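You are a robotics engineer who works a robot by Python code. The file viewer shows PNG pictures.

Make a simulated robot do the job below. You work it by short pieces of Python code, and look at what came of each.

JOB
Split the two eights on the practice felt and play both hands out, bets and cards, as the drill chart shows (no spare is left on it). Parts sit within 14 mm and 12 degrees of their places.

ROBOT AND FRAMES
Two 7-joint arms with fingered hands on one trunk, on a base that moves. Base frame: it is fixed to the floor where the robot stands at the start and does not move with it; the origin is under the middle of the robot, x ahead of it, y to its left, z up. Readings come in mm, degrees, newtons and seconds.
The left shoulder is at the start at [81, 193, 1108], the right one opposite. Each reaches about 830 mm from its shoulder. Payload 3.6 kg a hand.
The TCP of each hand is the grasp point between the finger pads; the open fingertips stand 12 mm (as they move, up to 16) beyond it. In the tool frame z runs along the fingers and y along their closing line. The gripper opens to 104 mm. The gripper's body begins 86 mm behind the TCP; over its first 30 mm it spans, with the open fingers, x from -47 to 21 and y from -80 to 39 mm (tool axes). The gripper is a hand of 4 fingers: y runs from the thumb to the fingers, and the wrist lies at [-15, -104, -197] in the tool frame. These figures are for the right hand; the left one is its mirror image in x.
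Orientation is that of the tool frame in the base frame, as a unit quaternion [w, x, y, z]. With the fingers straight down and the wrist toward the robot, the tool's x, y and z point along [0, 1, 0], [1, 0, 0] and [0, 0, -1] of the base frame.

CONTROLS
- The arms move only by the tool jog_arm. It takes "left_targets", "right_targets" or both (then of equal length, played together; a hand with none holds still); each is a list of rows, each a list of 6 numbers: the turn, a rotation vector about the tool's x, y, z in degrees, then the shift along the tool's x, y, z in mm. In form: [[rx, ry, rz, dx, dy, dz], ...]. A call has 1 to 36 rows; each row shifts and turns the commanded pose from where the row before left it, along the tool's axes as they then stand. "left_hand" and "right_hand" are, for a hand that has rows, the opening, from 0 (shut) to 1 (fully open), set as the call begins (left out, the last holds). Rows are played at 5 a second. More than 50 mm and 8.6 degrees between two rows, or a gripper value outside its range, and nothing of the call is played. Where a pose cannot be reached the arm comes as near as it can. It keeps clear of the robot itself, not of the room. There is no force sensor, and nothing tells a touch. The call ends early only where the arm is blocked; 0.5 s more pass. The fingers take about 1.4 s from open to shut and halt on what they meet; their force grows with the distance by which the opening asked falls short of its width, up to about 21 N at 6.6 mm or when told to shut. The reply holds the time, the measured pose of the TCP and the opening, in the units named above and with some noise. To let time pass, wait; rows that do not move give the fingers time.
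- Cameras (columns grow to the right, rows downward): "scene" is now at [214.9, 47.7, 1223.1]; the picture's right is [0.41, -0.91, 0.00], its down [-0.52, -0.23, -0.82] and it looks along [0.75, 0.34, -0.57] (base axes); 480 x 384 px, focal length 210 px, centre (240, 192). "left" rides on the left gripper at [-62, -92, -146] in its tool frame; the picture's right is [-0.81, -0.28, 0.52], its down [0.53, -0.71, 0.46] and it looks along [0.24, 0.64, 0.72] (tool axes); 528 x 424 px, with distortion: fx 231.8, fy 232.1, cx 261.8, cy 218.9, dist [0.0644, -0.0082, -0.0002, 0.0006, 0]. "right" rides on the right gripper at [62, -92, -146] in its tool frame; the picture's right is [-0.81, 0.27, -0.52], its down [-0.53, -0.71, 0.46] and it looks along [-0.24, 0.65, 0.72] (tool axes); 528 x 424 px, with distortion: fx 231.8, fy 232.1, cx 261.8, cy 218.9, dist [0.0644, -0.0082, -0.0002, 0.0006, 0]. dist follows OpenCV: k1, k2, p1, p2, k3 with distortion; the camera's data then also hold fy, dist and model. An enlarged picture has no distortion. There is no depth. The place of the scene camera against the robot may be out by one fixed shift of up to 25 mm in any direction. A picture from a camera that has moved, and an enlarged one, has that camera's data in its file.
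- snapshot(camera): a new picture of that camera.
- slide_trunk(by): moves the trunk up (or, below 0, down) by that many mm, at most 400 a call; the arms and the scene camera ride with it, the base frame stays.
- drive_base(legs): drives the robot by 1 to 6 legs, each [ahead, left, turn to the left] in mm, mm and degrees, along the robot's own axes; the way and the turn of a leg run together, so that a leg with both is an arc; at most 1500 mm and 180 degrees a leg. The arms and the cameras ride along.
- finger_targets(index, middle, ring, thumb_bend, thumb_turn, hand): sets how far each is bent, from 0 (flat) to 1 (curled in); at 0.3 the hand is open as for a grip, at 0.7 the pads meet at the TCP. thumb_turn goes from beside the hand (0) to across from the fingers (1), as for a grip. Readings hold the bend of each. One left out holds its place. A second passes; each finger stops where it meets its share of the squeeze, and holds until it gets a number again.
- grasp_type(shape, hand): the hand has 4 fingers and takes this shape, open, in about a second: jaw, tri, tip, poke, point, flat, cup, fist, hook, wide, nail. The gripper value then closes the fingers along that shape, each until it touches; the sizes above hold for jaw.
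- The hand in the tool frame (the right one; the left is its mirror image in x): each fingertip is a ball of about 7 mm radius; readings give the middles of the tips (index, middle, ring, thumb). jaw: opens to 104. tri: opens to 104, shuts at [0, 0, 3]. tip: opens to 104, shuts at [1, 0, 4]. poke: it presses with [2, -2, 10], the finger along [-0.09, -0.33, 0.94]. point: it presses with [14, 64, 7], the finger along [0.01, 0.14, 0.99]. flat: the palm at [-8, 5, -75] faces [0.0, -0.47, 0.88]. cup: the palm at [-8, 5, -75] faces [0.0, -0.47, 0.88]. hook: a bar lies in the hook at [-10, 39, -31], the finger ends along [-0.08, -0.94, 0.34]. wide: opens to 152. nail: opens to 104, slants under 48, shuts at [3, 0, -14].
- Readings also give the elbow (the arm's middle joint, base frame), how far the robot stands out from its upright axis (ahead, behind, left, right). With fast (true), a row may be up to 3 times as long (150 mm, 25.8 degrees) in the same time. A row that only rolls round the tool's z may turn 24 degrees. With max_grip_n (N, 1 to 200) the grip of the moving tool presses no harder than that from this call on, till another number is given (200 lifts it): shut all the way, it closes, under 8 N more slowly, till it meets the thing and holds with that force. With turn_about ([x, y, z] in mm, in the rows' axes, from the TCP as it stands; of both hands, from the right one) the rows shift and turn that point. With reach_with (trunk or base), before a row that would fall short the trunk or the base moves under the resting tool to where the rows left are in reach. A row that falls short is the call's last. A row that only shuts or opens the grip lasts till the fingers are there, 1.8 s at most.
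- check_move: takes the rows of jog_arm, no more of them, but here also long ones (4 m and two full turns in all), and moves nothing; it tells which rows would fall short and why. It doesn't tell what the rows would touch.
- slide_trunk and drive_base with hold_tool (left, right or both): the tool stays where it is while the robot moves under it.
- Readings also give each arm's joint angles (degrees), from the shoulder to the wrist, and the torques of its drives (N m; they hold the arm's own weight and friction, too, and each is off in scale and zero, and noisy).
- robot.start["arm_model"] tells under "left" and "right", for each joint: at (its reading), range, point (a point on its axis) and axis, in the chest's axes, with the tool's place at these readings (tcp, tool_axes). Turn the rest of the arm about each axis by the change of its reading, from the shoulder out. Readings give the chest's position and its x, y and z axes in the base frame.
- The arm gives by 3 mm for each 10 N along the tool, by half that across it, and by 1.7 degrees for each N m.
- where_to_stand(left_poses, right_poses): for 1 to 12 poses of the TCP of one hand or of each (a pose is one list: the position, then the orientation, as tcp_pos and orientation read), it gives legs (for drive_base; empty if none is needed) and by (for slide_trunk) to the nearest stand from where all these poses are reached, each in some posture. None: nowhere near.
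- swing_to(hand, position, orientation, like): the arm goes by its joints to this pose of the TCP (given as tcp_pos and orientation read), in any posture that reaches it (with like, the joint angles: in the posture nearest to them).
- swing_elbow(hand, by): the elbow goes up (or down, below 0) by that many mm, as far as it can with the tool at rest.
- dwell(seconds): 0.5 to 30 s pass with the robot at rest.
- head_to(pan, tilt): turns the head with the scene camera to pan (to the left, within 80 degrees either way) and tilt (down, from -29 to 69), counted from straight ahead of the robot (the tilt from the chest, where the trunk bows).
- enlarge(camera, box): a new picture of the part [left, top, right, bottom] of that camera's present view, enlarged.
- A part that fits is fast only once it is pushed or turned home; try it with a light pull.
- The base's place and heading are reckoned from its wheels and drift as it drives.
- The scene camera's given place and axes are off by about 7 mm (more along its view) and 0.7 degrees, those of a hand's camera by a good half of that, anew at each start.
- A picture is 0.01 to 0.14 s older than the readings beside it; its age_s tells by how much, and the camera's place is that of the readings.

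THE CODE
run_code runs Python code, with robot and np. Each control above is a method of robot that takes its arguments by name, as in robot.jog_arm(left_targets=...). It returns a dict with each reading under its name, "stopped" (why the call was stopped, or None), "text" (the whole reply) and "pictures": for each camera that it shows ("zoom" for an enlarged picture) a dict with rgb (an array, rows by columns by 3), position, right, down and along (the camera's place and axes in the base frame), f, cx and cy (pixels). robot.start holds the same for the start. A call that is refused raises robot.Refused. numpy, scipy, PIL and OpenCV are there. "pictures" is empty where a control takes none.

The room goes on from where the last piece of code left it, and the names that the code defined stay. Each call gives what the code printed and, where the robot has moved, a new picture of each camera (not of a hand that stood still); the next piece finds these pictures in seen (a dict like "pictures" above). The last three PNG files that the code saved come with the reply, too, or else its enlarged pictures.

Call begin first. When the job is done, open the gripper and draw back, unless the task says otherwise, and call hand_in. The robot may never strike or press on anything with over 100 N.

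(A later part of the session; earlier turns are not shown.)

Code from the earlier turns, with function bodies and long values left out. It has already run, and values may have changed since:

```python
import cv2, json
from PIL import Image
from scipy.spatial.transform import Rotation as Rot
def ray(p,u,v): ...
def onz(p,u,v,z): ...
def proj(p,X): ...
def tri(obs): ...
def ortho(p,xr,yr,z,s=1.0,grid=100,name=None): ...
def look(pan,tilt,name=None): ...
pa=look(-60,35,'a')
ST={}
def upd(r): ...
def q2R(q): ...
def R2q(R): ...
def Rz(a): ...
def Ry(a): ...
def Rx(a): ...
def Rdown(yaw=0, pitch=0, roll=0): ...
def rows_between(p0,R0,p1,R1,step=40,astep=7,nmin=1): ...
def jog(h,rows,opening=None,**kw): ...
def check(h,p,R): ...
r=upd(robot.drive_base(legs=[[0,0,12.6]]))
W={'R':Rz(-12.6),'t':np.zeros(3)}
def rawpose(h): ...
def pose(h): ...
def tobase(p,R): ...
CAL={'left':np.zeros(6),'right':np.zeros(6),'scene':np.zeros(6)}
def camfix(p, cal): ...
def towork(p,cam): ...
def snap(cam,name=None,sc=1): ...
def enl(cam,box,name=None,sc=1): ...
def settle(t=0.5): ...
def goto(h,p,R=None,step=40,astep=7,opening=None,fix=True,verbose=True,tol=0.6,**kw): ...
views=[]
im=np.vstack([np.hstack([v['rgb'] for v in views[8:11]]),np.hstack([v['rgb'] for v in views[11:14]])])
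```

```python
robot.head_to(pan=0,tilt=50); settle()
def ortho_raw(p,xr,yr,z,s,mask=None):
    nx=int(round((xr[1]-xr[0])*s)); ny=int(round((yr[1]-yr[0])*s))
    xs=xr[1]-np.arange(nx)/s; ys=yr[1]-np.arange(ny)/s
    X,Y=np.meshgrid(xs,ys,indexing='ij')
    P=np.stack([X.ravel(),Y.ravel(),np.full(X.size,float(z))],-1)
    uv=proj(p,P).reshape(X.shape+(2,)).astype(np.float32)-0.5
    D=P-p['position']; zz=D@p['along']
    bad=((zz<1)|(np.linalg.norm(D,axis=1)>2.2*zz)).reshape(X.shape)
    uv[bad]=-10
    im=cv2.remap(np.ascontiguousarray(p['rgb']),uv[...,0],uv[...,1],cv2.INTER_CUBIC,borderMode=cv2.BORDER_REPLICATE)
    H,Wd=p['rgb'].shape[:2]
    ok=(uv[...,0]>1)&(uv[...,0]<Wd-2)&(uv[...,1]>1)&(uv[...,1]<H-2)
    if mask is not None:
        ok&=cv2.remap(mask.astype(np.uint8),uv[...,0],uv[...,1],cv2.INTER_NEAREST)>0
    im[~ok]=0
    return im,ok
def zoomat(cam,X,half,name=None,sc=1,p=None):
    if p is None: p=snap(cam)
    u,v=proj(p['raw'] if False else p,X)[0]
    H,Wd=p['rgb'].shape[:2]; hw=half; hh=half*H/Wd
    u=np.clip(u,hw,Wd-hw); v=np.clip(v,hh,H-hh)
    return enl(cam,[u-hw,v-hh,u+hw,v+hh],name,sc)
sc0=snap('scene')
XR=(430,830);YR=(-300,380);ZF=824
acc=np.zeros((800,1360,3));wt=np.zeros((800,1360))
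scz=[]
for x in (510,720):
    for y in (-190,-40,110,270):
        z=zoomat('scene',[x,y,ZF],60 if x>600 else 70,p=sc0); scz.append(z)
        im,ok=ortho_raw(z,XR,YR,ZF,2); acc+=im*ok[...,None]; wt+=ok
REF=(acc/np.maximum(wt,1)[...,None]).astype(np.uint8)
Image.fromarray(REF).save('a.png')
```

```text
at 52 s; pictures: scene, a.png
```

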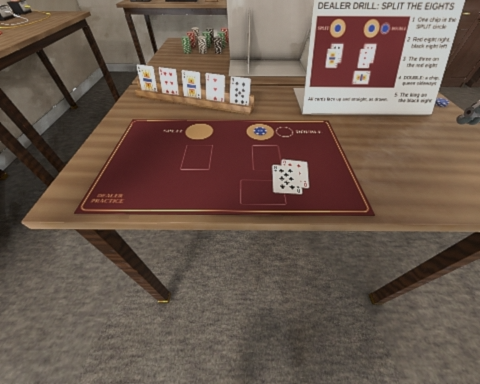

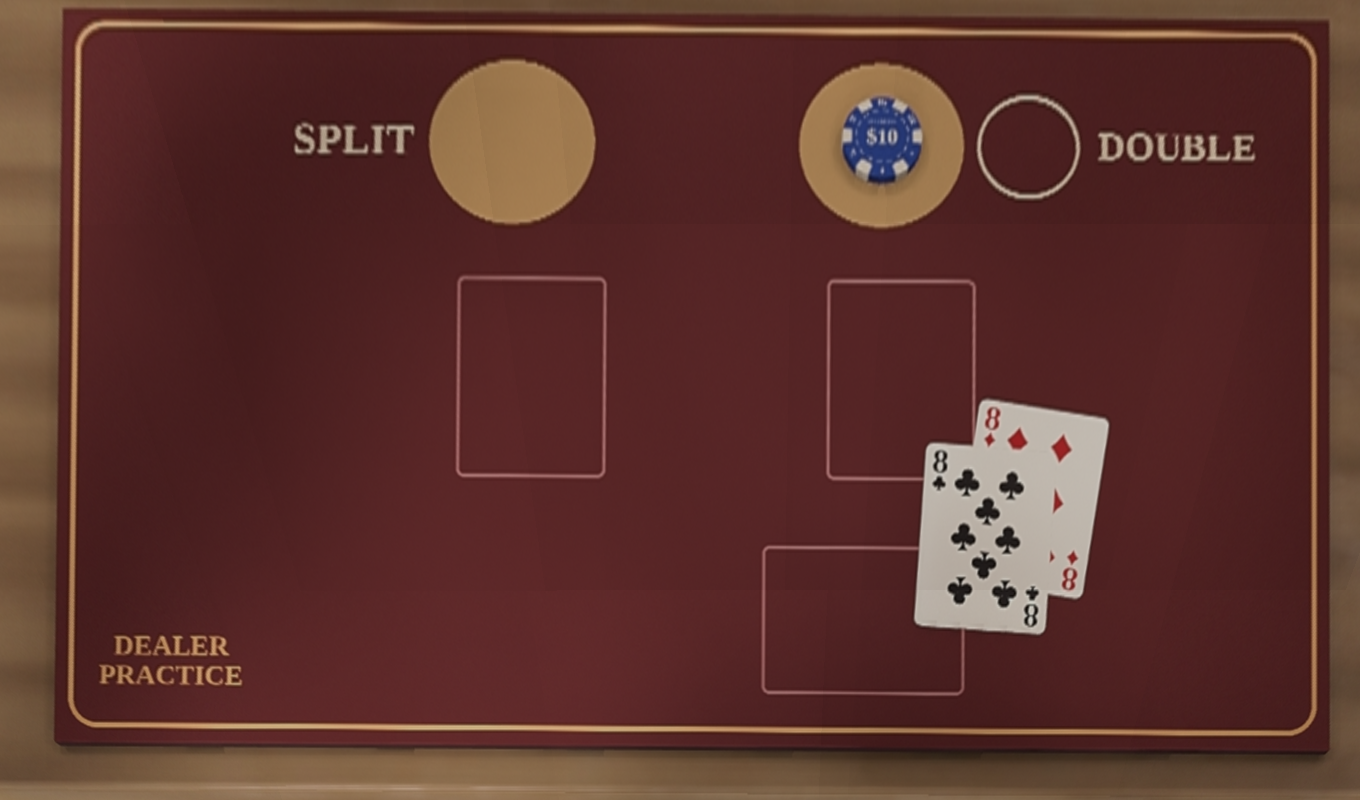

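```python
from scipy.optimize import least_squares
FE=np.array([(459,278),(606,279),(458,475),(604,476),(829,281),(975,283),(828,478),(764,547),(763,692),(963,693),(512,141),(1028,147),(353,139),(1176,148),(171,660),(80,716),(1305,724),(88,30),(1305,42),(975,500),(1000,580),(1035,440)],float)
HS=np.array([30]*10+[100,60,70,85,80,36,36,36,36,45,45,45])
FX0=np.stack([XR[1]-FE[:,1]/2,YR[1]-FE[:,0]/2],-1)
mR=np.ones((424,528),np.uint8)
cv2.fillPoly(mR,[np.array([(260,205),(315,155),(350,148),(460,170),(528,190),(528,424),(440,424),(430,370),(385,345),(355,285),(290,330),(240,372),(212,362),(225,325),(262,285),(275,245),(285,232),(262,222)])],0)
mL=mR[:,::-1].copy(); mL=np.roll(mL,-6,1); mL[:,-6:]=1
def feat(im):
    g=im.astype(np.float32)[...,1]; return cv2.GaussianBlur(g,(0,0),1.5)
REFg=np.pad(feat(REF),200,mode='edge')
def match(p,z,mask=None,search=30,idx=None,thr=0.8):
    im,ok=ortho_raw(p,XR,YR,z,2,mask); g=np.pad(feat(im),200,mode='edge'); ok=np.pad(ok,200,mode='edge')
    out=[]
    for i,((c,r),h) in enumerate(zip(FE.astype(int),HS)):
        if idx is not None and i not in idx: continue
        hv=h if i not in(12,13,14) else 32
        T=REFg[200+r-hv:200+r+hv+1,200+c-h:200+c+h+1]
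        Sg=g[200+r-hv-search:200+r+hv+search+1,200+c-h-search:200+c+h+search+1]
        m=cv2.matchTemplate(Sg,T,cv2.TM_CCOEFF_NORMED); j,k=np.unravel_index(m.argmax(),m.shape)
        if m.max()<thr or j in(0,2*search) or k in(0,2*search): continue
        rr,cc=r+j-search,c+k-search
        if not ok[200+rr-hv:200+rr+hv+1,200+cc-h:200+cc+h+1].all(): continue
        dj=0.5*(m[j-1,k]-m[j+1,k])/(m[j-1,k]-2*m[j,k]+m[j+1,k]); dk=0.5*(m[j,k-1]-m[j,k+1])/(m[j,k-1]-2*m[j,k]+m[j,k+1])
        X=[XR[1]-(rr+dj)/2,YR[1]-(cc+dk)/2,z]
        out.append((i,proj(p,X)[0],float(m.max())))
    return out
obs=[]
for vi,v in enumerate(views):
    m=match(v,ZF,mR if v['cam']=='right' else mL,40)
    print(vi,v['cam'],[i for i,_,_ in m])
    obs+=[(vi,i,uv) for i,uv,_ in m]
def unpack(x):
    return {'right':x[0:6],'left':x[6:12]},x[12],x[13:13+2*len(FE)].reshape(-1,2),x[13+2*len(FE):].reshape(-1,6)
def res(x):
    cal,z,F,dv=unpack(x); r=[]
    ps=[camfix(camfix(v['raw'],cal[v['cam']]),dv[k]) for k,v in enumerate(views)]
    for vi,i,uv in obs: r+=list((proj(ps[vi],[F[i,0],F[i,1],z])[0]-uv)/0.3)
    r+=list(x[0:3]/0.6)+list(x[3:6]/4)+list(x[6:9]/0.6)+list(x[9:12]/4)
    r+=list(((F-FX0)/50).ravel())
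    r+=list((dv[:,:3]/0.12).ravel())+list((dv[:,3:]/0.6).ravel())
    return np.array(r)
x0=np.r_[np.zeros(12),ZF,FX0.ravel(),np.zeros(6*len(views))]
sol=least_squares(res,x0,loss='soft_l1',x_scale='jac',max_nfev=30)
cal,zf,F,dv=unpack(sol.x)
print(cal,zf); print(np.c_[F,F-FX0]); print(dv); rr=res(sol.x)[:2*len(obs)]*0.3; print('rms',np.sqrt((rr**2).mean()),np.median(abs(rr)))
```

```text
0 right [0, 1, 3, 4, 5, 6, 7, 8, 9, 10, 11, 12, 19, 20, 21]
1 right [0, 1, 2, 3, 4, 6, 7, 8, 10, 12, 16]
2 right [0, 1, 2, 3, 7, 8, 10]
3 right [0, 1, 2, 3, 4, 6, 7, 8, 10, 16]
4 right [2, 3, 5, 8, 11, 14, 15]
5 right [1, 3, 4, 5, 6, 7, 8, 9, 19, 20]
6 right [0, 1, 2, 3, 4, 5, 6, 7, 8, 9, 11, 16, 19, 20, 21]
7 right [4, 5, 6, 11, 13, 16, 19, 20, 21]
8 left [0, 1, 2, 3, 4, 10, 12, 14, 17]
9 left [0, 1, 2, 3, 4, 6, 7, 10]
10 left [1, 2, 3, 4, 5, 6, 7, 8, 11, 14, 15]
11 left [3, 4, 5, 6, 7, 8, 9, 11, 13, 19, 20, 21]
12 left [3, 4, 5, 6, 7, 8, 11, 19, 20, 21]
13 left [0, 1, 2, 3, 4, 5, 6, 7, 8, 11, 19, 20, 21]
14 left [0, 1, 2, 3, 4, 10, 12, 14, 15, 17]
{'right': array([-0.18, -0.25, -0.09,  1.9 ,  0.14,  2.48]), 'left': array([ 0.29,  0.15,  0.63,  5.02, -2.17,  4.36])} 824.4374020192486
[[ 694.84  152.31    3.84    1.81]
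 [ 694.71   80.7     4.21    3.7 ]
 [ 597.99  152.38    5.49    1.38]
 [ 597.84   81.35    5.84    3.35]
 [ 694.87  -28.04    5.37    6.46]
 [ 693.85  -99.35    5.35    8.15]
 [ 597.9   -27.66    6.9     6.34]
 [ 563.81    3.25    7.31    5.25]
 [ 492.82    3.64    8.82    5.14]
 [ 492.87  -93.69    9.37    7.81]
 [ 762.39  126.8     2.89    2.8 ]
 [ 761.64 -125.11    5.14    8.89]
 [ 762.52  204.44    2.02    0.94]
 [ 761.98 -197.72    5.98   10.28]
 [ 506.47  290.65    6.47   -3.85]
 [ 479.3   334.55    7.3    -5.45]
 [ 478.68 -260.75   10.68   11.75]
 [ 815.13  333.87    0.13   -2.13]
 [ 809.   -272.5     0.      0.  ]
 [ 586.94  -99.38    6.94    8.12]
 [ 547.72 -111.6     7.72    8.4 ]
 [ 616.8  -128.74    6.8     8.76]]
[[ 0.   -0.02  0.03 -0.02  0.11 -0.41]
 [-0.07  0.02 -0.03  0.11  0.46  0.3 ]
 [ 0.03 -0.03  0.03 -0.18 -0.47  0.17]
 [ 0.    0.11  0.05  0.01 -0.48 -0.3 ]
 [-0.   -0.    0.02  0.64  0.4  -0.13]
 [-0.01 -0.09  0.   -0.69 -0.29 -0.19]
 [ 0.04 -0.05 -0.04 -0.16 -0.05  0.42]
 [-0.01  0.07 -0.07  0.33  0.29  0.19]
 [-0.01 -0.02 -0.01  0.25 -0.33  0.88]
 [-0.08  0.08  0.    0.36  0.23 -0.04]
 [ 0.07  0.    0.04 -0.3   0.28  0.27]
 [ 0.02 -0.04  0.   -0.12 -0.68 -0.01]
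 [-0.01 -0.   -0.03  0.01  0.18 -0.45]
 [-0.01  0.02 -0.02  0.29 -0.12 -0.1 ]
 [ 0.04 -0.02  0.03 -0.44  0.18 -0.17]]
rms 0.07770742091234152 0.044048409087508844
at 52 s; pictures: none, as the robot has not moved
```

```python
CAL['right']=cal['right'].copy(); CAL['left']=cal['left'].copy(); ZF=float(zf); FW=F.copy()
good=[i for i in range(len(FE)) if i!=18]
sv=[];sobs=[]
for pan,tilt in [(0,50),(25,40),(-25,40),(0,25),(0,65),(40,55),(-40,55)]:
    robot.head_to(pan=pan,tilt=tilt); settle(); v=snap('scene'); sv.append(v)
    m=match(v,824,None,30,idx=good); print(len(m))
    sobs+=[(len(sv)-1,i,uv) for i,uv,_ in m]
def scfix(raw,x):
    q=camfix(raw,x[:6]); q['position']=q['position']+x[6:9]; return q
def res2(x):
    ps=[scfix(v['raw'],x) for v in sv]
    r=[(proj(ps[vi],[FW[i,0],FW[i,1],ZF])[0]-uv)/0.3 for vi,i,uv in sobs]
    return np.r_[np.ravel(r),x[:3]/1,x[3:6]/7,x[6:9]/15]
s2=least_squares(res2,np.zeros(9),loss='soft_l1'); print(s2.x, np.sqrt((res2(s2.x)[:-9]**2).mean())*0.3)
CAL['scene']=s2.x[:6].copy(); SSHIFT=s2.x[6:9].copy()
def towork(p,cam):
    q=dict(p); q['cam']=cam
    q['position']=W['R']@np.array(p['position'],float)+W['t']
    for k in('right','down','along'): q[k]=W['R']@np.array(p[k],float)
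    raw=q
    q=camfix(q,CAL[cam]); q['raw']=raw
    if cam=='scene': q['position']=q['position']+Rz(ST['robot x, y, heading'][2]-12.9)@SSHIFT
    return q
robot.head_to(pan=0,tilt=50); settle(); sc0=snap('scene')
acc=np.zeros((800,1360,3));wt=np.zeros((800,1360))
for x in (510,720):
    for y in (-190,-40,110,270):
        z=zoomat('scene',[x,y,ZF],60 if x>600 else 70,p=sc0)
        im,ok=ortho_raw(z,XR,YR,ZF,2); acc+=im*ok[...,None]; wt+=ok
REF2=(acc/np.maximum(wt,1)[...,None]).astype(np.uint8)
im=REF2.copy()
for f in FW: cv2.drawMarker(im,(int(round((YR[1]-f[1])*2)),int(round((XR[1]-f[0])*2))),(0,255,0),0,10)
Image.fromarray(im).save('a.png')
```

```text
9
11
11
12
17
16
11
[ 0.41 -0.01 -0.27 -4.15 -1.33  5.81  8.89  0.71 -8.28] 0.11792894055895457
at 68 s; pictures: scene, a.png
```

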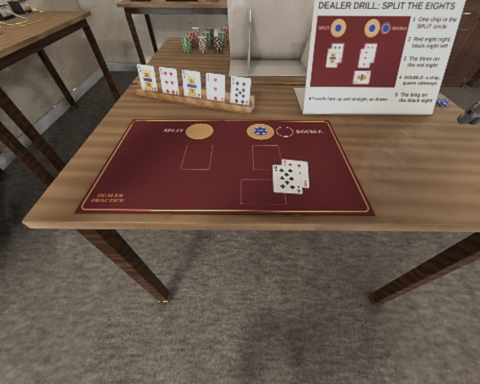

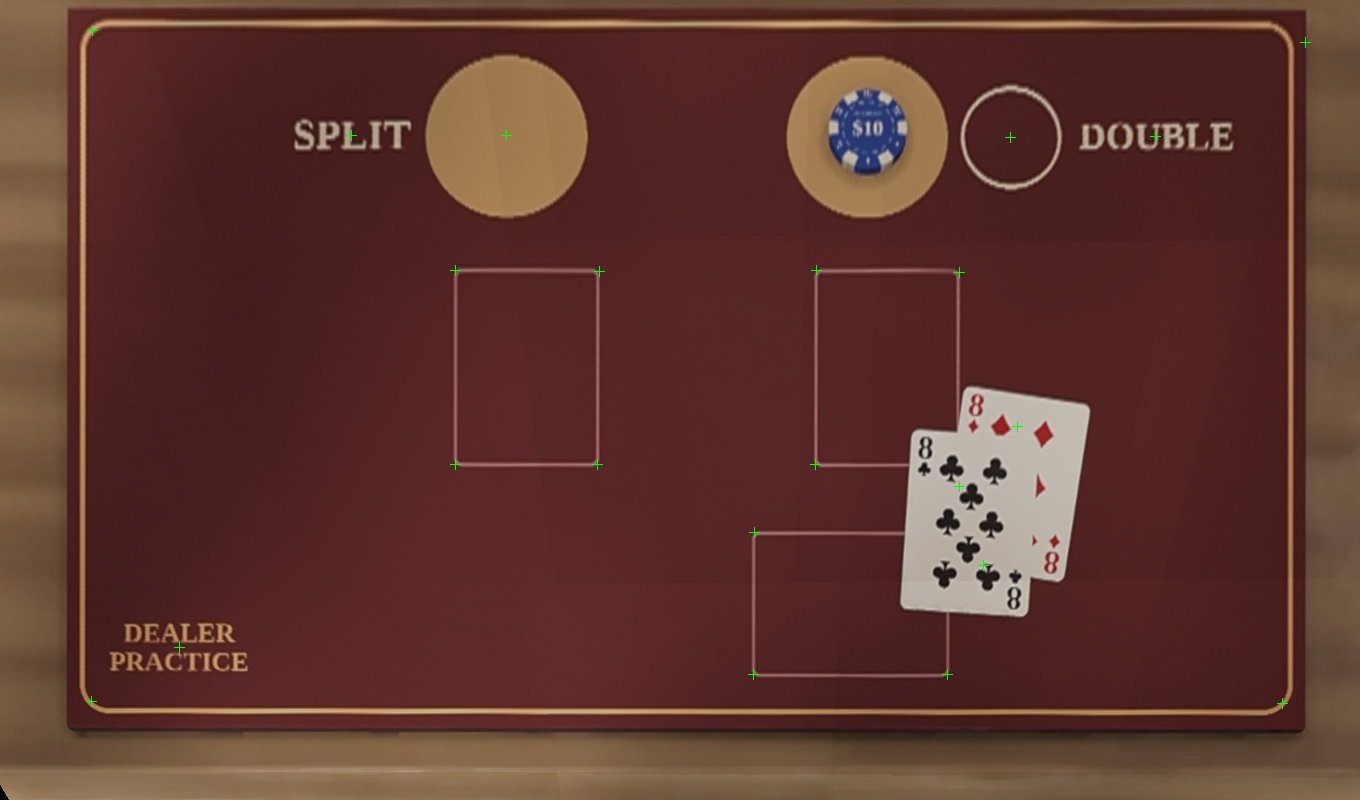

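```python
REF=REF2; REFg=np.pad(feat(REF),200,mode='edge')
FE=np.stack([(YR[1]-FW[:,1])*2,(XR[1]-FW[:,0])*2],-1).round()
FE[18]=(1280,35)
FW=np.stack([XR[1]-FE[:,1]/2,YR[1]-FE[:,0]/2],-1)
r=upd(robot.drive_base(legs=[[60,-450,0]])); print(r['stopped'],r['robot x, y, heading'])
robot.head_to(pan=0,tilt=25); settle()
p=snap('scene','a',2)
```

```text
None [162.5, -423.9, 13.4]
at 74 s; pictures: scene, right, left, a.png
```

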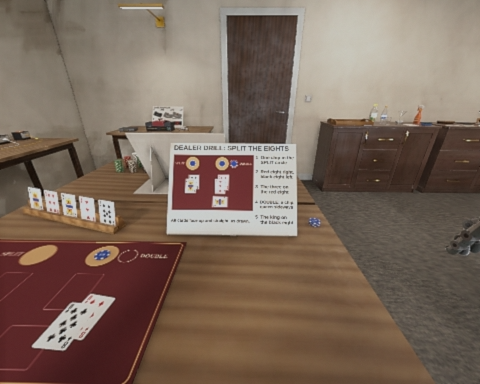

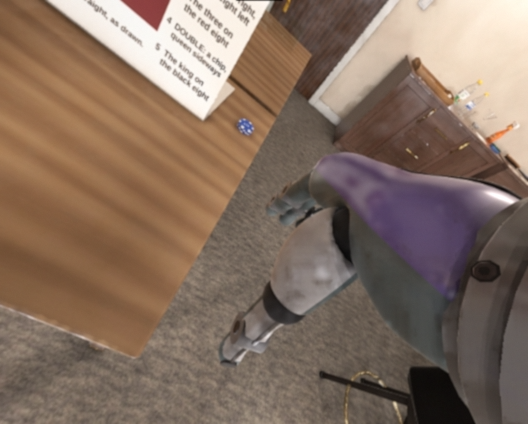

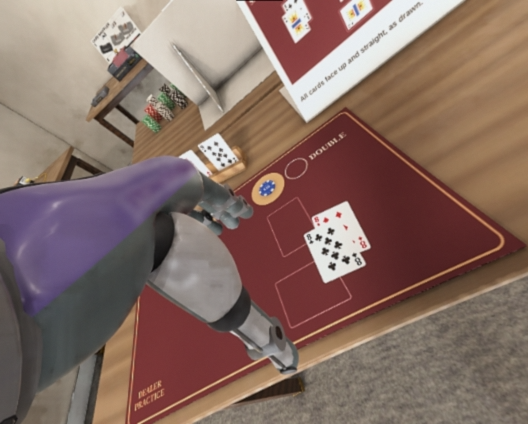

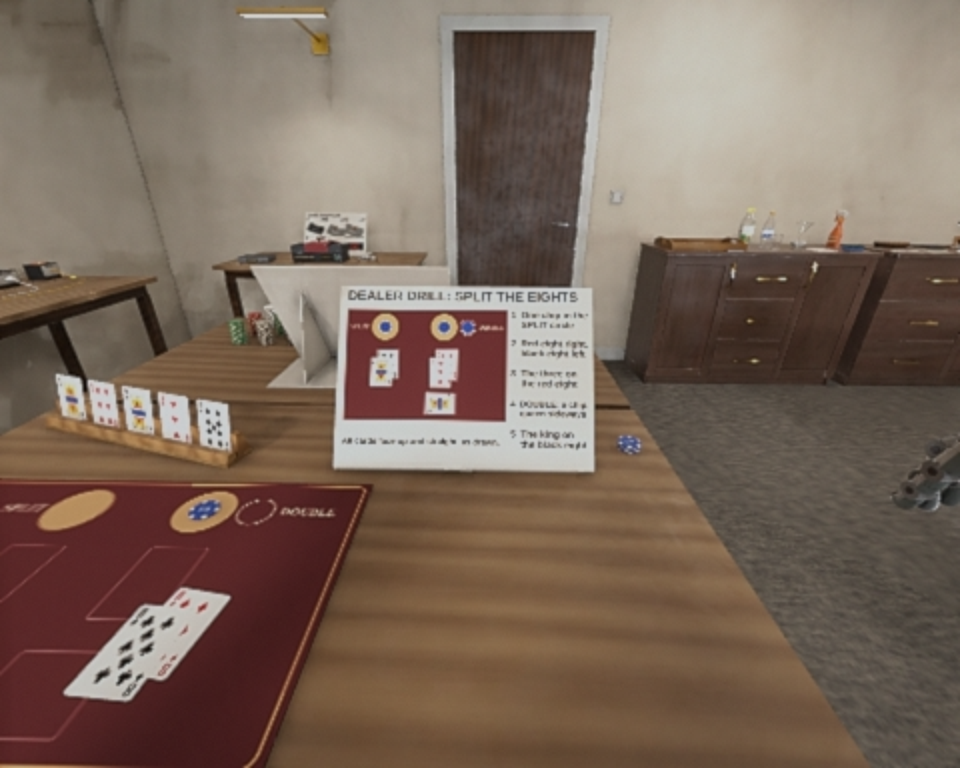

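```python
FIDX=[i for i in range(19)]
def reloc(ps,idx=FIDX,search=40,apply=True,thr=0.8):
    ob=[]
    for p in ps:
        mk={'right':mR,'left':mL}.get(p['cam']) if p['rgb'].shape[1]==528 and 'dist' in p else None
        for i,uv,s in match(p,ZF,mk,search,idx,thr): ob.append((onz(p,uv[0],uv[1],ZF)[:2],FW[i],i))
    A=np.array([o[0] for o in ob]);B=np.array([o[1] for o in ob])
    f=lambda x:((A@Rz(x[2])[:2,:2].T+x[:2])-B).ravel()
    s=least_squares(f,np.zeros(3),loss='soft_l1',f_scale=0.5); x=s.x
    print('reloc n',len(ob),'shift at centre',(A@Rz(x[2])[:2,:2].T+x[:2]-A).mean(0),'yaw',round(x[2],2),'rms',round(float(np.sqrt((f(x)**2).mean())),2))
    if apply:
        W['R']=Rz(x[2])@W['R']; W['t']=Rz(x[2])@W['t']+np.r_[x[:2],0]
    return x
reloc([snap('left')])
sc=snap('scene')
z1=enl('scene',[168,146,258,218],'a',2)
z2=enl('scene',[274,190,354,254],'b',2)
pr=snap('right'); z3=enl('right',[200,90,288,161],'c',2)
```

```text
reloc n 8 shift at centre [ 0.65 -3.81] yaw -0.16 rms 0.23
at 74 s; pictures: a.png, b.png, c.png
```

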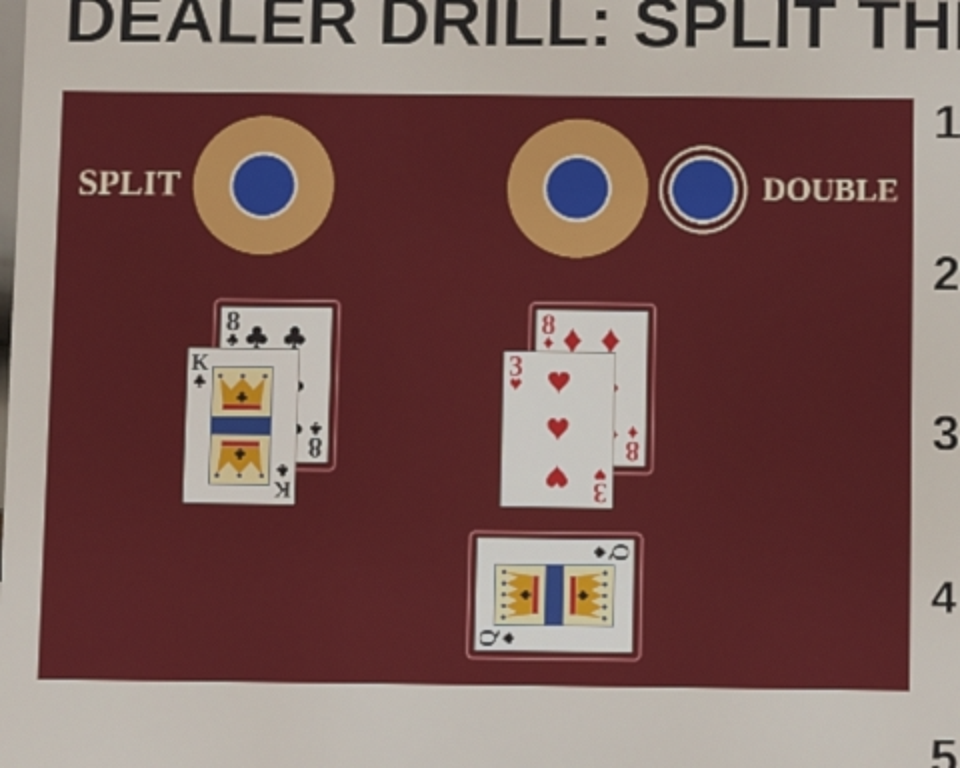

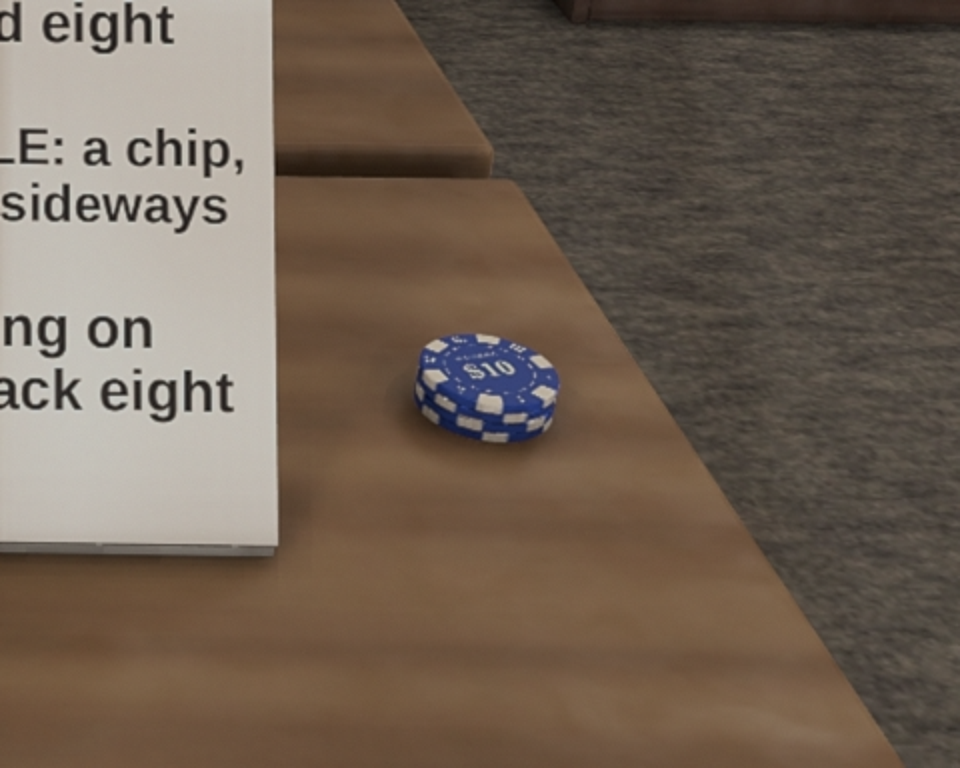

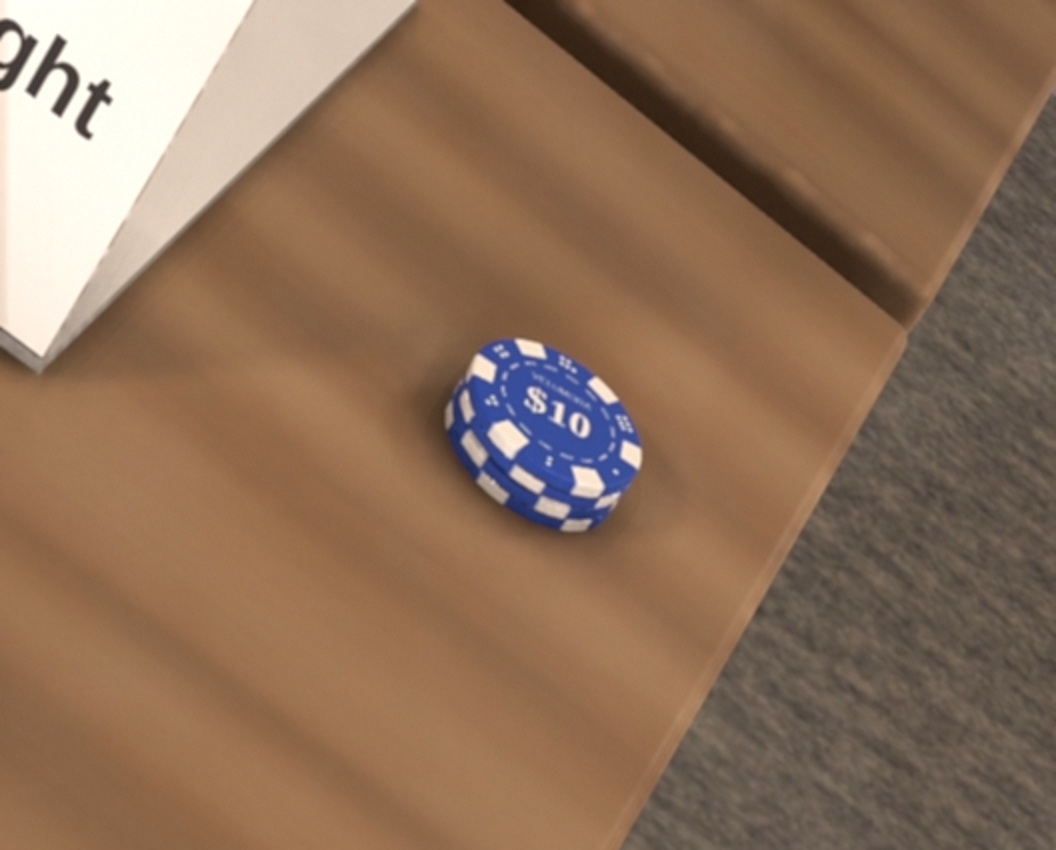

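```python
src=np.array([(263.5,185),(703,189.5),(215,299.5),(340,301.5),(335,470),(530,303),(655.5,305),(652.5,473),(469.5,531.5),(467,658),(640,660.5),(642,534)],np.float32)
dst=np.array([(762.4,126.8),(761.6,-125.1),(694.8,152.3),(694.7,80.8),(597.8,81.2),(694.8,-28),(694.2,-99.3),(597.7,-99.2),(563.8,3.3),(492.8,3.6),(492.8,-93.7),(563.7,-93.9)],np.float32)
Hc,_=cv2.findHomography(src,dst)
f=lambda pts: cv2.perspectiveTransform(np.array([pts],np.float32),Hc)[0]
print(f(src)-dst)
for n,pts in {'K':[(188.5,347.5),(299,349.5),(295,504),(183,502.5)],'3':[(503,351),(615,353),(612.5,508.5),(500,506.5)],'Q':[(477,538.5),(635,540.5),(633,653.5),(474.5,651)],'8d':[(536.5,310),(648.5,311.5),(646,466.5)]}.items():
    q=f(pts);print(n,q.round(1).tolist(),q.mean(0))
C,e=tri([(z2,489/2,370/2),(z3,556/2,412/2)]);print(C,e)
print(onz(z2,489/2,370/2,835.6),onz(z3,556/2,412/2,835.6))
print('chart corner',tri([(z2,276/2,554/2),(z3,38/2,372/2)]))
print('chart top right',tri([(sc,297,144),(pa if False else sc0,480,0)]) if False else '')
print(pose('right'),ST['right_joint angles'])
pb_,Rb_=tobase([C[0],C[1],850],Rdown(0))
for yaw in (0,20,40):
    pb_,Rb_=tobase([C[0],C[1],850],Rdown(yaw))
    print(robot.where_to_stand(right_poses=[list(map(float,pb_))+R2q(Rb_)])['text'])
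```

```text
[[-0.29  0.08]
 [-0.14 -0.33]
 [ 0.33  0.22]
 [-0.06 -0.04]
 [ 0.03 -0.47]
 [-0.02  0.15]
 [ 0.09 -0.01]
 [ 0.48  0.15]
 [ 0.02  0.28]
 [-0.14 -0.3 ]
 [-0.19  0.04]
 [-0.11  0.23]]
K [[667.2000122070312, 166.6999969482422], [666.7000122070312, 103.4000015258789], [578.2000122070312, 102.9000015258789], [578.2999877929688, 166.60000610351562]] [622.61 134.89]
3 [[667.0, -13.100000381469727], [666.5, -76.69999694824219], [577.7999877929688, -76.80000305175781], [578.2000122070312, -13.300000190734863]] [622.35 -44.99]
Q [[559.9000244140625, -0.699999988079071], [559.9000244140625, -89.80000305175781], [496.5, -89.69999694824219], [496.6000061035156, -0.800000011920929]] [528.22 -45.26]
8d [[690.7999877929688, -31.600000381469727], [690.5, -95.4000015258789], [601.7999877929688, -95.30000305175781]] [661.04 -74.12]
[ 939.81 -698.97  833.92] [0.5, 0.5]
[ 936.23 -697.63  835.6 ] [ 938.07 -699.03  835.6 ]
chart corner (array([ 864.98, -620.77,  822.24]), [0.2, 0.2])
chart top right 
(array([ 513.04, -776.56, 1017.6 ]), array([[-0.01,  1.  ,  0.  ],
       [ 1.  ,  0.01, -0.  ],
       [-0.  ,  0.  , -1.  ]])) [133.0, 87.5, -78.5, 126.6, -100.0, 79.1, -140.1]
legs: [[225.0, 0.0, 0.0]]
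by: 0.0
legs: [[225.0, 0.0, 0.0]]
by: -100.0
legs: [[300.0, 75.0, 0.0]]
by: 0.0
at 74 s; pictures: scene
```

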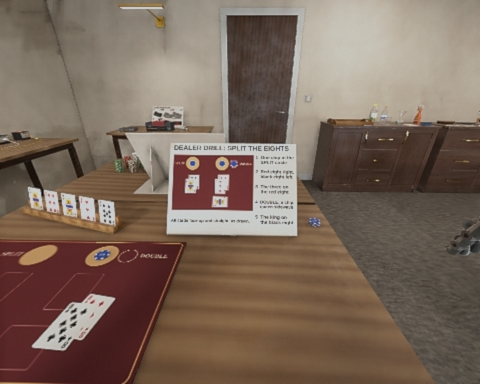

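```python
TG={'8c':(646.3,116.7,0),'8d':(646.1,-63.6,0),'3':(622.3,-45.2,0),'K':(622.4,135.0,0),'Q':(528.3,-45.2,90)}
goto('right',[520,-560,1000],Rdown(60),fix=False)
robot.head_to(pan=-25,tilt=40)
def setopen(h,o,n=1,**kw):
    r=jog(h,[[0,0,0,0,0,0]]*n,o,**kw); return r
def tips(h):
    p,R=pose(h); return np.array(ST[h+'_fingertips'])@R.T+p
ims=[]
for sh in ('tip','tri','nail'):
    upd(robot.grasp_type(shape=sh,hand='right'))
    print(sh)
    for o in (0.6,0.5,0.42,0.36,0.3,0.15,0.0):
        setopen('right',o); settle()
        print(' ',o,ST['right_opening'],ST['right_fingertips'],ST['right_bend'])
        if o in(0.36,0.0):
            z=zoomat('scene',pose('right')[0]+[0,0,25],50); ims.append(z['rgb'])
Image.fromarray(np.vstack([np.hstack(ims[0::2]),np.hstack(ims[1::2])])).save('a.png')
```

```text
right at [ 519.19 -577.3   999.1 ] err [ -0.81 -17.3   -0.9 ] 4.91 joints [117.0, 61.0, -65.6, 122.3, -86.2, 71.3, -172.4]
tip
  0.6 63.0 [[0.4, 37.6, 2.8], [-8.4, -3.8, -47.1], [-25.6, -8.1, -54.8], [0.5, -38.7, 3.1]] [0.46, 0.93, 0.95, 0.46, 1.0]
  0.5 51.7 [[-0.2, 33.4, 4.4], [-8.4, -3.8, -47.1], [-25.6, -8.1, -54.8], [0.0, -34.2, 2.3]] [0.5, 0.93, 0.95, 0.51, 1.0]
  0.42 42.9 [[0.0, 27.5, 3.7], [-8.4, -3.8, -47.1], [-25.6, -8.1, -54.8], [0.2, -29.3, 3.3]] [0.53, 0.93, 0.95, 0.54, 1.0]
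  0.36 36.4 [[0.0, 26.2, 3.7], [-8.4, -3.8, -47.1], [-25.0, -7.4, -54.6], [-0.3, -26.7, 4.0]] [0.55, 0.93, 0.95, 0.56, 1.0]
  0.3 32.9 [[0.6, 23.1, 4.3], [-8.4, -3.8, -47.1], [-25.0, -7.4, -54.6], [0.3, -23.4, 2.4]] [0.58, 0.93, 0.95, 0.57, 1.0]
  0.15 15.1 [[0.8, 15.4, 4.0], [-8.4, -3.8, -47.1], [-25.0, -7.4, -54.6], [-0.2, -16.2, 2.4]] [0.64, 0.93, 0.95, 0.65, 1.0]
  0.0 0.0 [[2.1, 2.9, 4.3], [-8.2, -3.7, -53.0], [-24.4, -7.1, -61.1], [-3.5, -3.3, 1.5]] [0.7, 0.97, 0.99, 0.7, 1.0]
tri
  0.6 61.5 [[8.8, 38.1, 4.4], [-9.2, 38.1, 3.7], [-25.4, -7.6, -55.1], [-0.1, -39.5, 3.3]] [0.46, 0.46, 0.95, 0.47, 1.0]
  0.5 51.6 [[8.0, 32.3, 3.9], [-8.9, 33.0, 4.1], [-25.2, -6.9, -55.1], [-0.4, -33.6, 3.0]] [0.5, 0.5, 0.95, 0.5, 1.0]
  0.42 43.5 [[7.8, 29.3, 3.4], [-9.1, 28.2, 3.9], [-24.8, -7.2, -56.3], [0.6, -31.0, 3.1]] [0.53, 0.53, 0.95, 0.54, 1.0]
  0.36 38.4 [[8.7, 26.2, 4.6], [-9.2, 25.8, 3.5], [-24.8, -7.2, -56.3], [-0.3, -26.7, 2.5]] [0.56, 0.55, 0.95, 0.55, 1.0]
  0.3 31.6 [[8.4, 22.3, 3.8], [-8.6, 22.8, 4.4], [-24.8, -7.2, -56.3], [0.3, -23.1, 2.6]] [0.58, 0.58, 0.95, 0.58, 1.0]
  0.15 15.6 [[8.4, 15.5, 4.5], [-9.2, 15.0, 3.6], [-24.8, -7.2, -56.3], [0.0, -15.5, 3.7]] [0.64, 0.64, 0.95, 0.65, 1.0]
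  0.0 0.0 [[7.5, 4.2, 4.2], [-7.3, 2.3, 3.9], [-25.2, -7.3, -61.4], [1.4, -2.6, 1.8]] [0.7, 0.71, 1.0, 0.7, 1.0]
nail
  0.6 62.6 [[-0.4, 38.1, -2.7], [-8.9, -3.9, -47.2], [-25.2, -6.9, -55.6], [0.1, -38.9, -4.1]] [0.49, 0.93, 0.95, 0.38, 1.0]
  0.5 52.0 [[0.2, 33.1, -11.0], [-9.1, -4.1, -47.3], [-25.0, -7.7, -55.2], [-0.2, -34.2, -12.1]] [0.56, 0.93, 0.95, 0.38, 1.0]
  0.42 43.6 [[1.4, 29.6, -14.0], [-9.1, -4.1, -47.3], [-25.0, -7.7, -55.2], [1.4, -29.8, -15.6]] [0.63, 0.93, 0.95, 0.4, 1.0]
  0.36 36.5 [[1.3, 26.5, -13.7], [-9.1, -4.1, -47.3], [-25.3, -7.1, -55.8], [1.8, -26.1, -15.0]] [0.66, 0.93, 0.95, 0.46, 1.0]
  0.3 31.8 [[2.1, 22.4, -14.6], [-9.1, -4.1, -47.3], [-24.8, -7.3, -55.4], [1.1, -22.3, -15.5]] [0.7, 0.93, 0.95, 0.5, 1.0]
  0.15 15.8 [[3.2, 15.3, -14.5], [-9.5, -3.8, -47.1], [-25.8, -7.0, -56.4], [2.3, -14.9, -15.0]] [0.73, 0.93, 0.95, 0.5, 1.0]
  0.0 0.1 [[5.8, 3.1, -14.1], [-8.9, -4.3, -51.8], [-25.7, -7.9, -59.6], [1.8, -6.1, -16.8]] [0.77, 0.96, 0.98, 0.51, 1.0]
at 114 s; pictures: scene, right, a.png
```

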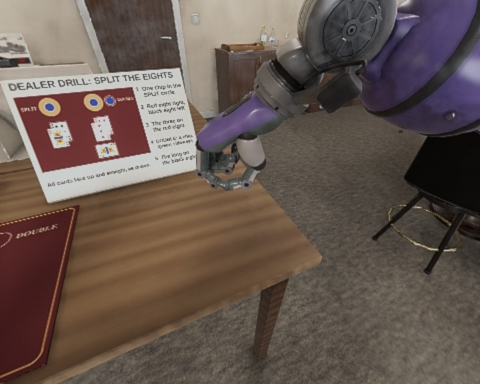

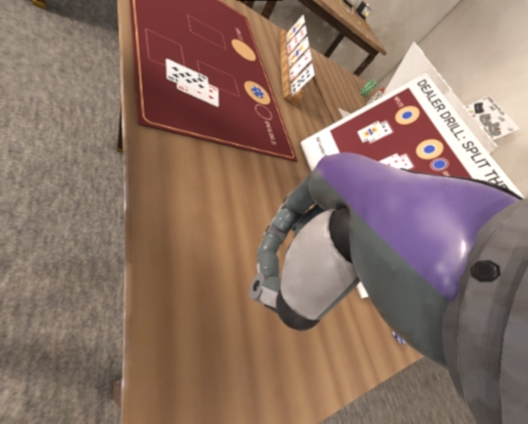

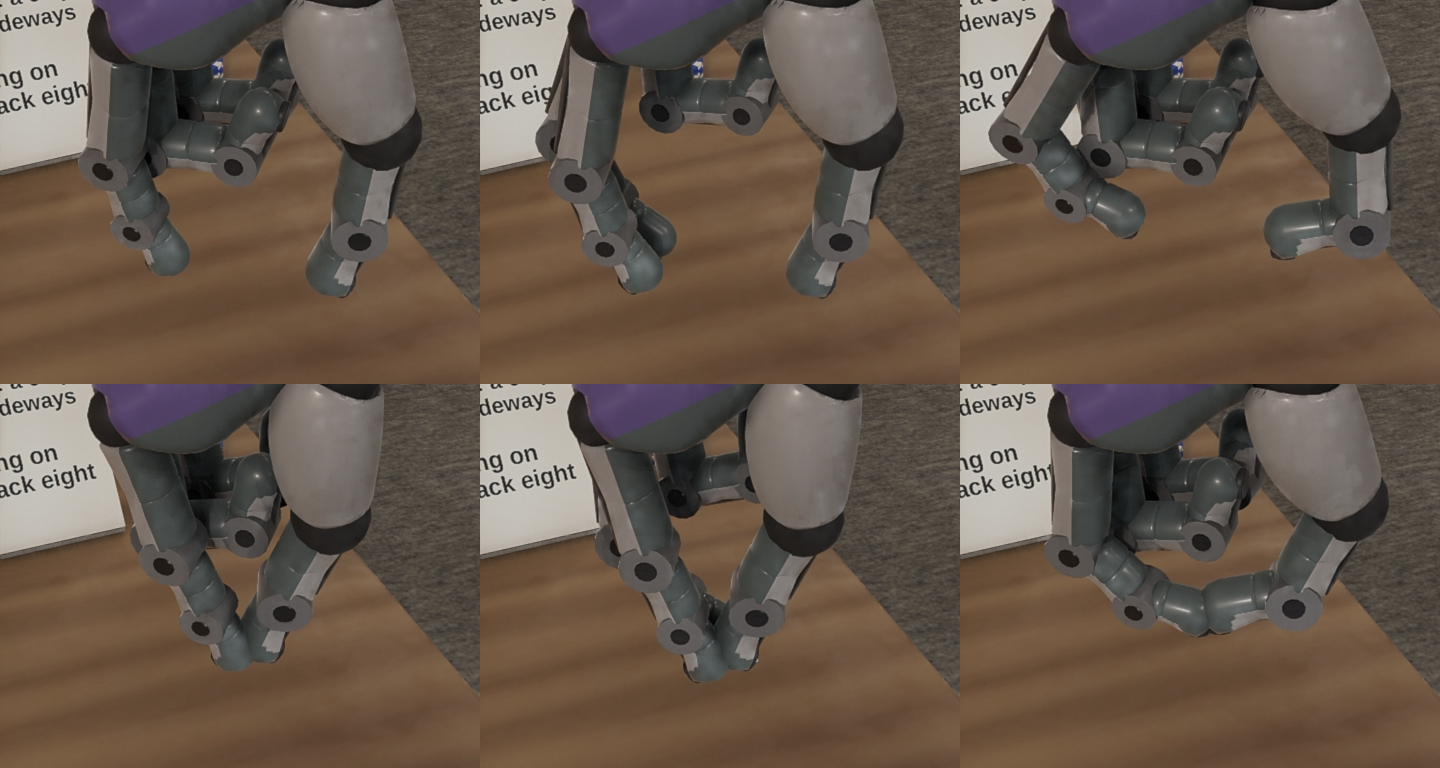

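```python
AM=robot.start['arm_model']
def fk(h,q):
    m=AM[h]; R=np.eye(3); t=np.zeros(3); pts=[]
    for i in range(7):
        a=np.array(m['axis'][i]); a=a/np.linalg.norm(a); p=np.array(m['point'][i])
        pts.append(R@p+t)
        Ri=Rot.from_rotvec(a*np.radians(q[i]-m['at'][i])).as_matrix()
        t=R@(p-Ri@p)+t; R=R@Ri
    return R@np.array(m['tcp'])+t, R@np.array(m['tool_axes']).T, np.array(pts)
def chest():
    return W['R']@np.array(ST['chest position'])+W['t'], W['R']@np.array(ST['chest axes']).T
def fkw(h,q,ch=None):
    cp,cR=ch or chest(); p,R,pts=fk(h,q); return cR@p+cp,cR@R,pts@cR.T+cp
def ik(h,p,R,q0,ch=None,margin=5,wq=0.02):
    rg=np.array(AM[h]['range']); lo=rg[:,0]+margin; hi=rg[:,1]-margin; mid=(lo+hi)/2
    ch=ch or chest()
    def f(q):
        pp,RR,_=fkw(h,q,ch)
        return np.r_[pp-p,np.degrees(Rot.from_matrix(R.T@RR).as_rotvec())*3,wq*(q-q0)]
    s=least_squares(f,np.clip(q0,lo+.1,hi-.1),bounds=(lo,hi),max_nfev=60)
    r=f(s.x); return s.x,np.linalg.norm(r[:3]),np.linalg.norm(r[3:6])/3
for h in('left','right'):
    p,R,pts=fkw(h,ST[h+'_joint angles']); print(p-pose(h)[0],np.degrees(Rot.from_matrix(R.T@pose(h)[1]).as_rotvec()))
upd(robot.grasp_type(shape='tri',hand='right'))
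goto('right',[520,-640,1020],Rdown(10),opening=0.6)
```

```text
[ 0.18 -0.02 -0.78] [ 0.17 -0.02 -0.02]
[0.43 0.3  0.05] [0.08 0.17 0.04]
 pre-fix err [ 0.67 -0.49  2.8 ] 0.24
right at [ 520.45 -639.21 1018.2 ] err [ 0.45  0.79 -1.8 ] 0.35 joints [122.1, 66.0, -65.1, 131.9, -104.2, 87.7, -125.6]
at 119 s; pictures: scene, right
```

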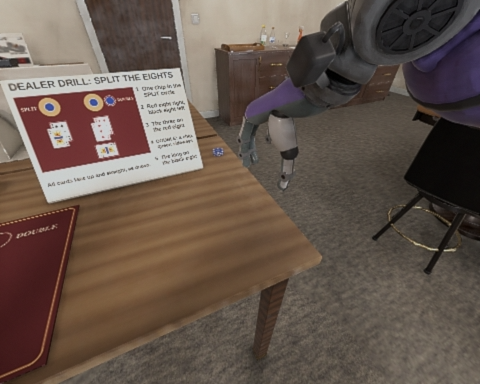

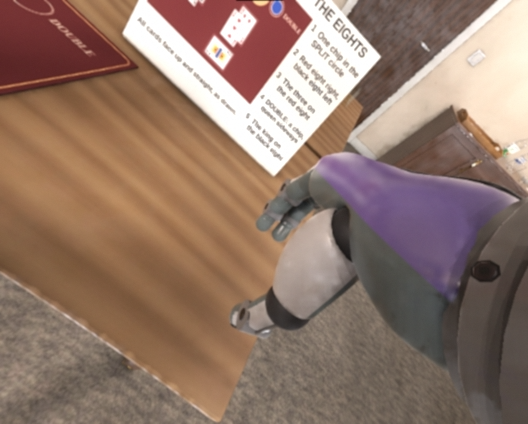

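```python
def step(h,d,n=1,rv=(0,0,0),opening=None,wait=0,**kw):
    p,R=pose(h); dd=R.T@np.array(d,float)/n
    r=jog(h,[[float(x) for x in list(np.array(rv)/n)+list(dd)]]*n,opening,**kw)
    if wait: settle(wait)
    return r
p0=pose('right')[0]
for d in [0,0,0,-1,-1,-1,-1,-1,0,0,-5,0,0,1,1,1,1,0,6,0,0]:
    step('right',[0,0,d]); a=pose('right')[0]-p0; t=ST['time_s']; settle(); print(d,t,a,pose('right')[0]-p0,ST['chest position'])
```

```text
0 119.1 [-0.02 -0.1   0.  ] [-0.02 -0.1   0.  ] [219.9, -409.3, 1117.6]
0 119.9 [-0.02 -0.1   0.  ] [-0.02 -0.1   0.  ] [219.9, -409.3, 1117.6]
0 120.7 [-0.02 -0.1   0.  ] [-0.02 -0.1   0.  ] [219.9, -409.3, 1117.6]
-1 121.6 [-0.33  0.79 -0.2 ] [-0.33  0.79 -0.2 ] [219.9, -409.3, 1117.6]
-1 122.5 [-0.58 -0.28 -0.7 ] [-0.6  -0.38 -0.8 ] [219.9, -409.3, 1117.6]
-1 123.6 [-0.92  0.   -3.  ] [-0.92  0.   -3.  ] [219.9, -409.3, 1117.6]
-1 124.3 [-0.92  0.   -3.  ] [-1.61 -0.76 -4.3 ] [219.9, -409.3, 1117.6]
-1 125.1 [-1.63 -0.86 -4.3 ] [-1.53 -0.88 -4.3 ] [219.9, -409.3, 1117.6]
0 125.9 [-1.53 -0.88 -4.3 ] [-1.53 -0.88 -4.3 ] [219.9, -409.3, 1117.6]
0 126.7 [-1.61 -0.76 -4.3 ] [-1.61 -0.76 -4.3 ] [219.9, -409.3, 1117.6]
-5 127.7 [-0.   -0.92 -7.2 ] [-0.03 -1.02 -7.1 ] [219.9, -409.3, 1117.6]
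0 128.5 [-0.03 -1.02 -7.1 ] [-0.03 -1.02 -7.1 ] [219.9, -409.3, 1117.6]
0 129.3 [-0.   -0.92 -7.1 ] [-0.   -0.92 -7.1 ] [219.9, -409.3, 1117.6]
1 130.3 [-0.16  0.65 -6.9 ] [-0.16  0.65 -6.9 ] [219.9, -409.3, 1117.6]
1 131.4 [-0.48 -0.3  -5.9 ] [-0.46 -0.2  -5.8 ] [219.9, -409.3, 1117.6]
1 132.4 [ 0.54 -0.33 -3.8 ] [ 0.54 -0.33 -3.8 ] [219.9, -409.3, 1117.6]
1 133.2 [ 0.54 -0.33 -3.8 ] [ 0.54 -0.33 -3.8 ] [219.9, -409.3, 1117.6]
0 134.0 [ 0.54 -0.33 -3.8 ] [ 0.54 -0.33 -3.8 ] [219.9, -409.3, 1117.6]
6 135.2 [ 0.57 -0.64  0.6 ] [ 0.59 -0.54  0.6 ] [219.9, -409.3, 1117.6]
0 135.9 [ 0.5  -0.52  0.6 ] [ 0.5  -0.52  0.5 ] [219.9, -409.3, 1117.6]
0 136.7 [ 0.47 -0.62  0.5 ] [ 0.57 -0.64  0.5 ] [219.9, -409.3, 1117.6]
at 137 s; pictures: scene
```

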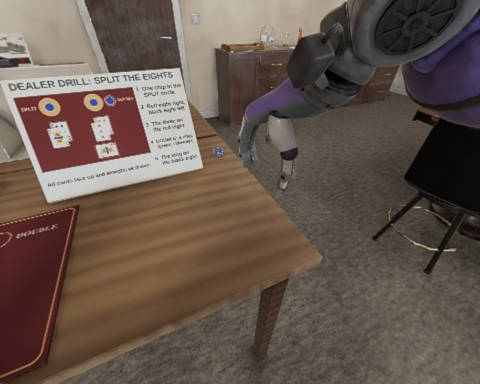

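```python
def basepos():
    x,y,h=ST['robot x, y, heading']; p=W['R']@np.array([x,y,0])+W['t']
    return p[:2], h+np.degrees(np.arctan2(W['R'][1,0],W['R'][0,0]))
def driveto(u,v,hd=0,**kw):
    p,h=basepos(); d=Rz(-h)[:2,:2]@(np.array([u,v])-p)
    r=upd(robot.drive_base(legs=[[float(d[0]),float(d[1]),float(hd-h)]],**kw))
    print('drive',r['stopped'],basepos()); return r
driveto(220,-480)
robot.head_to(pan=0,tilt=69); settle(); p=snap('scene','a',2); print(p['position'],p['along'])
```

```text
drive None (array([ 220.54, -478.93]), np.float64(0.043734540532465616))
[ 407.58 -474.61 1152.78] [ 0.37 -0.   -0.93]
at 141 s; pictures: scene, right, left, a.png
```

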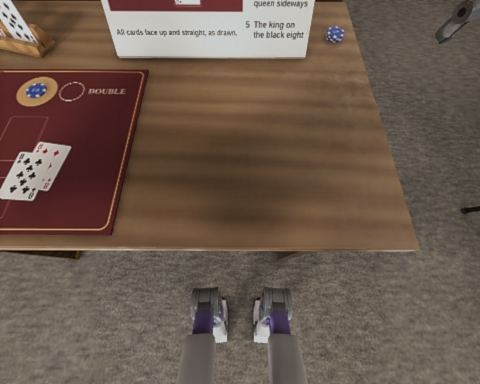

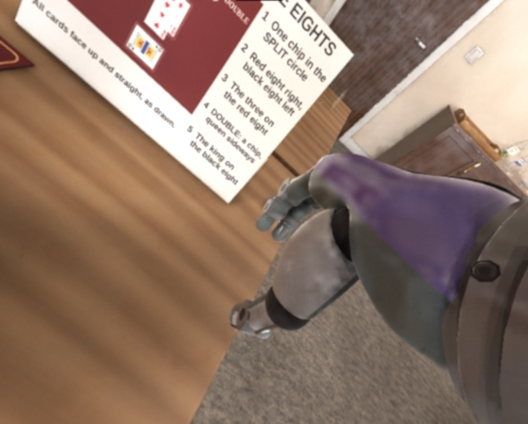

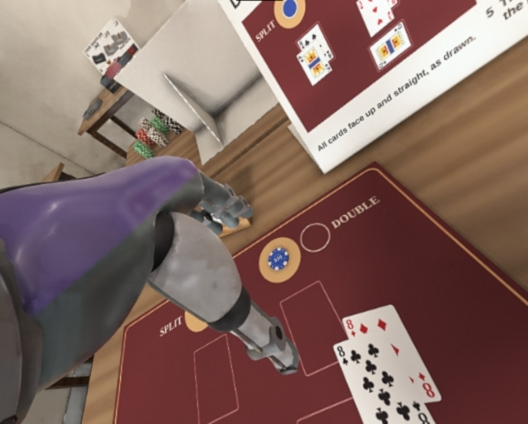

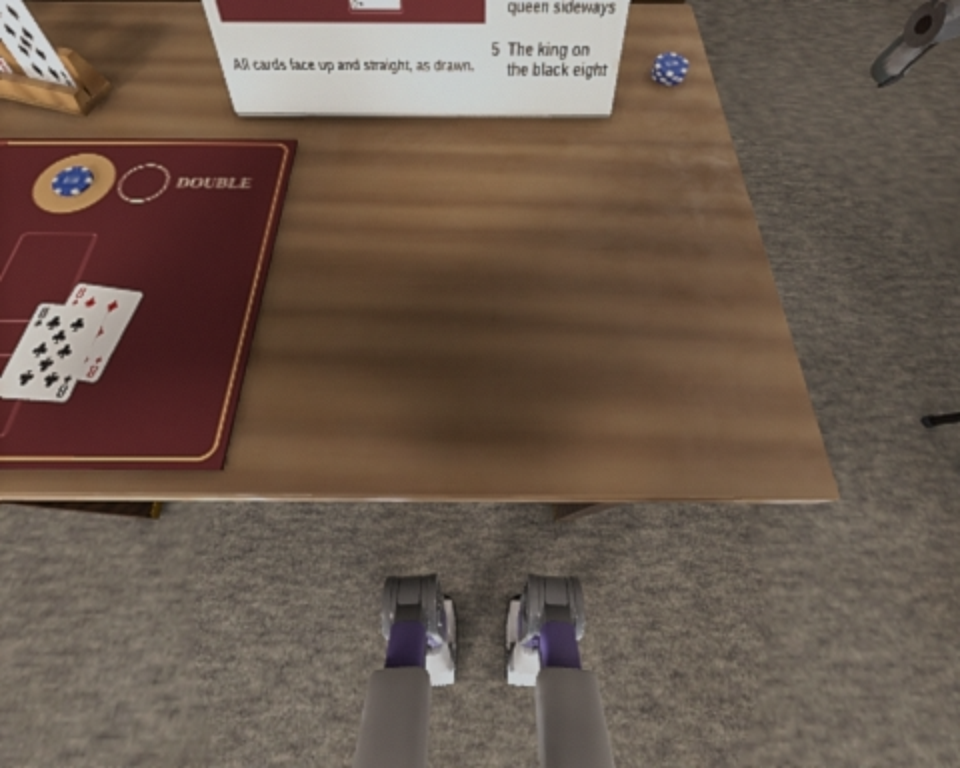

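```python
driveto(305,-480)
robot.head_to(pan=-22,tilt=35)
reloc([snap('left')])
print(check('right',[880,-760,930],Rdown(10)))
print(check('right',[940,-699,850],Rdown(20)))
goto('right',[870,-770,930],Rdown(10),fix=False)
pr=snap('right'); zA=zoomat('right',[940,-699,834],44,'a',2)
zS=zoomat('scene',[940,-699,834],40,'b',2)
```

```text
drive stopped in leg 1: the robot was blocked; the commanded pose is now the measured one (array([ 288.16, -478.24]), np.float64(-0.15626545946753545))
reloc n 7 shift at centre [1.58 0.78] yaw -0.08 rms 0.14
every row is in reach
right fingertips at the last pose, as now bent (base frame): [[1055.0, -525.0, 927.0], [1062.0, -540.0, 927.0], [1027.0, -572.0, 986.0], [987.0, -562.0, 928.0]]
every row is in reach
right fingertips at the last pose, as now bent (base frame): [[1096.0, -447.0, 847.0], [1105.0, -461.0, 847.0], [1076.0, -499.0, 906.0], [1036.0, -495.0, 848.0]]
right at [ 872.3 -770.3  928. ] err [ 2.3 -0.3 -2. ] 0.36 joints [108.5, 65.2, -69.1, 101.9, -110.4, 65.7, -152.7]
at 147 s; pictures: scene, right, left, a.png, b.png
```

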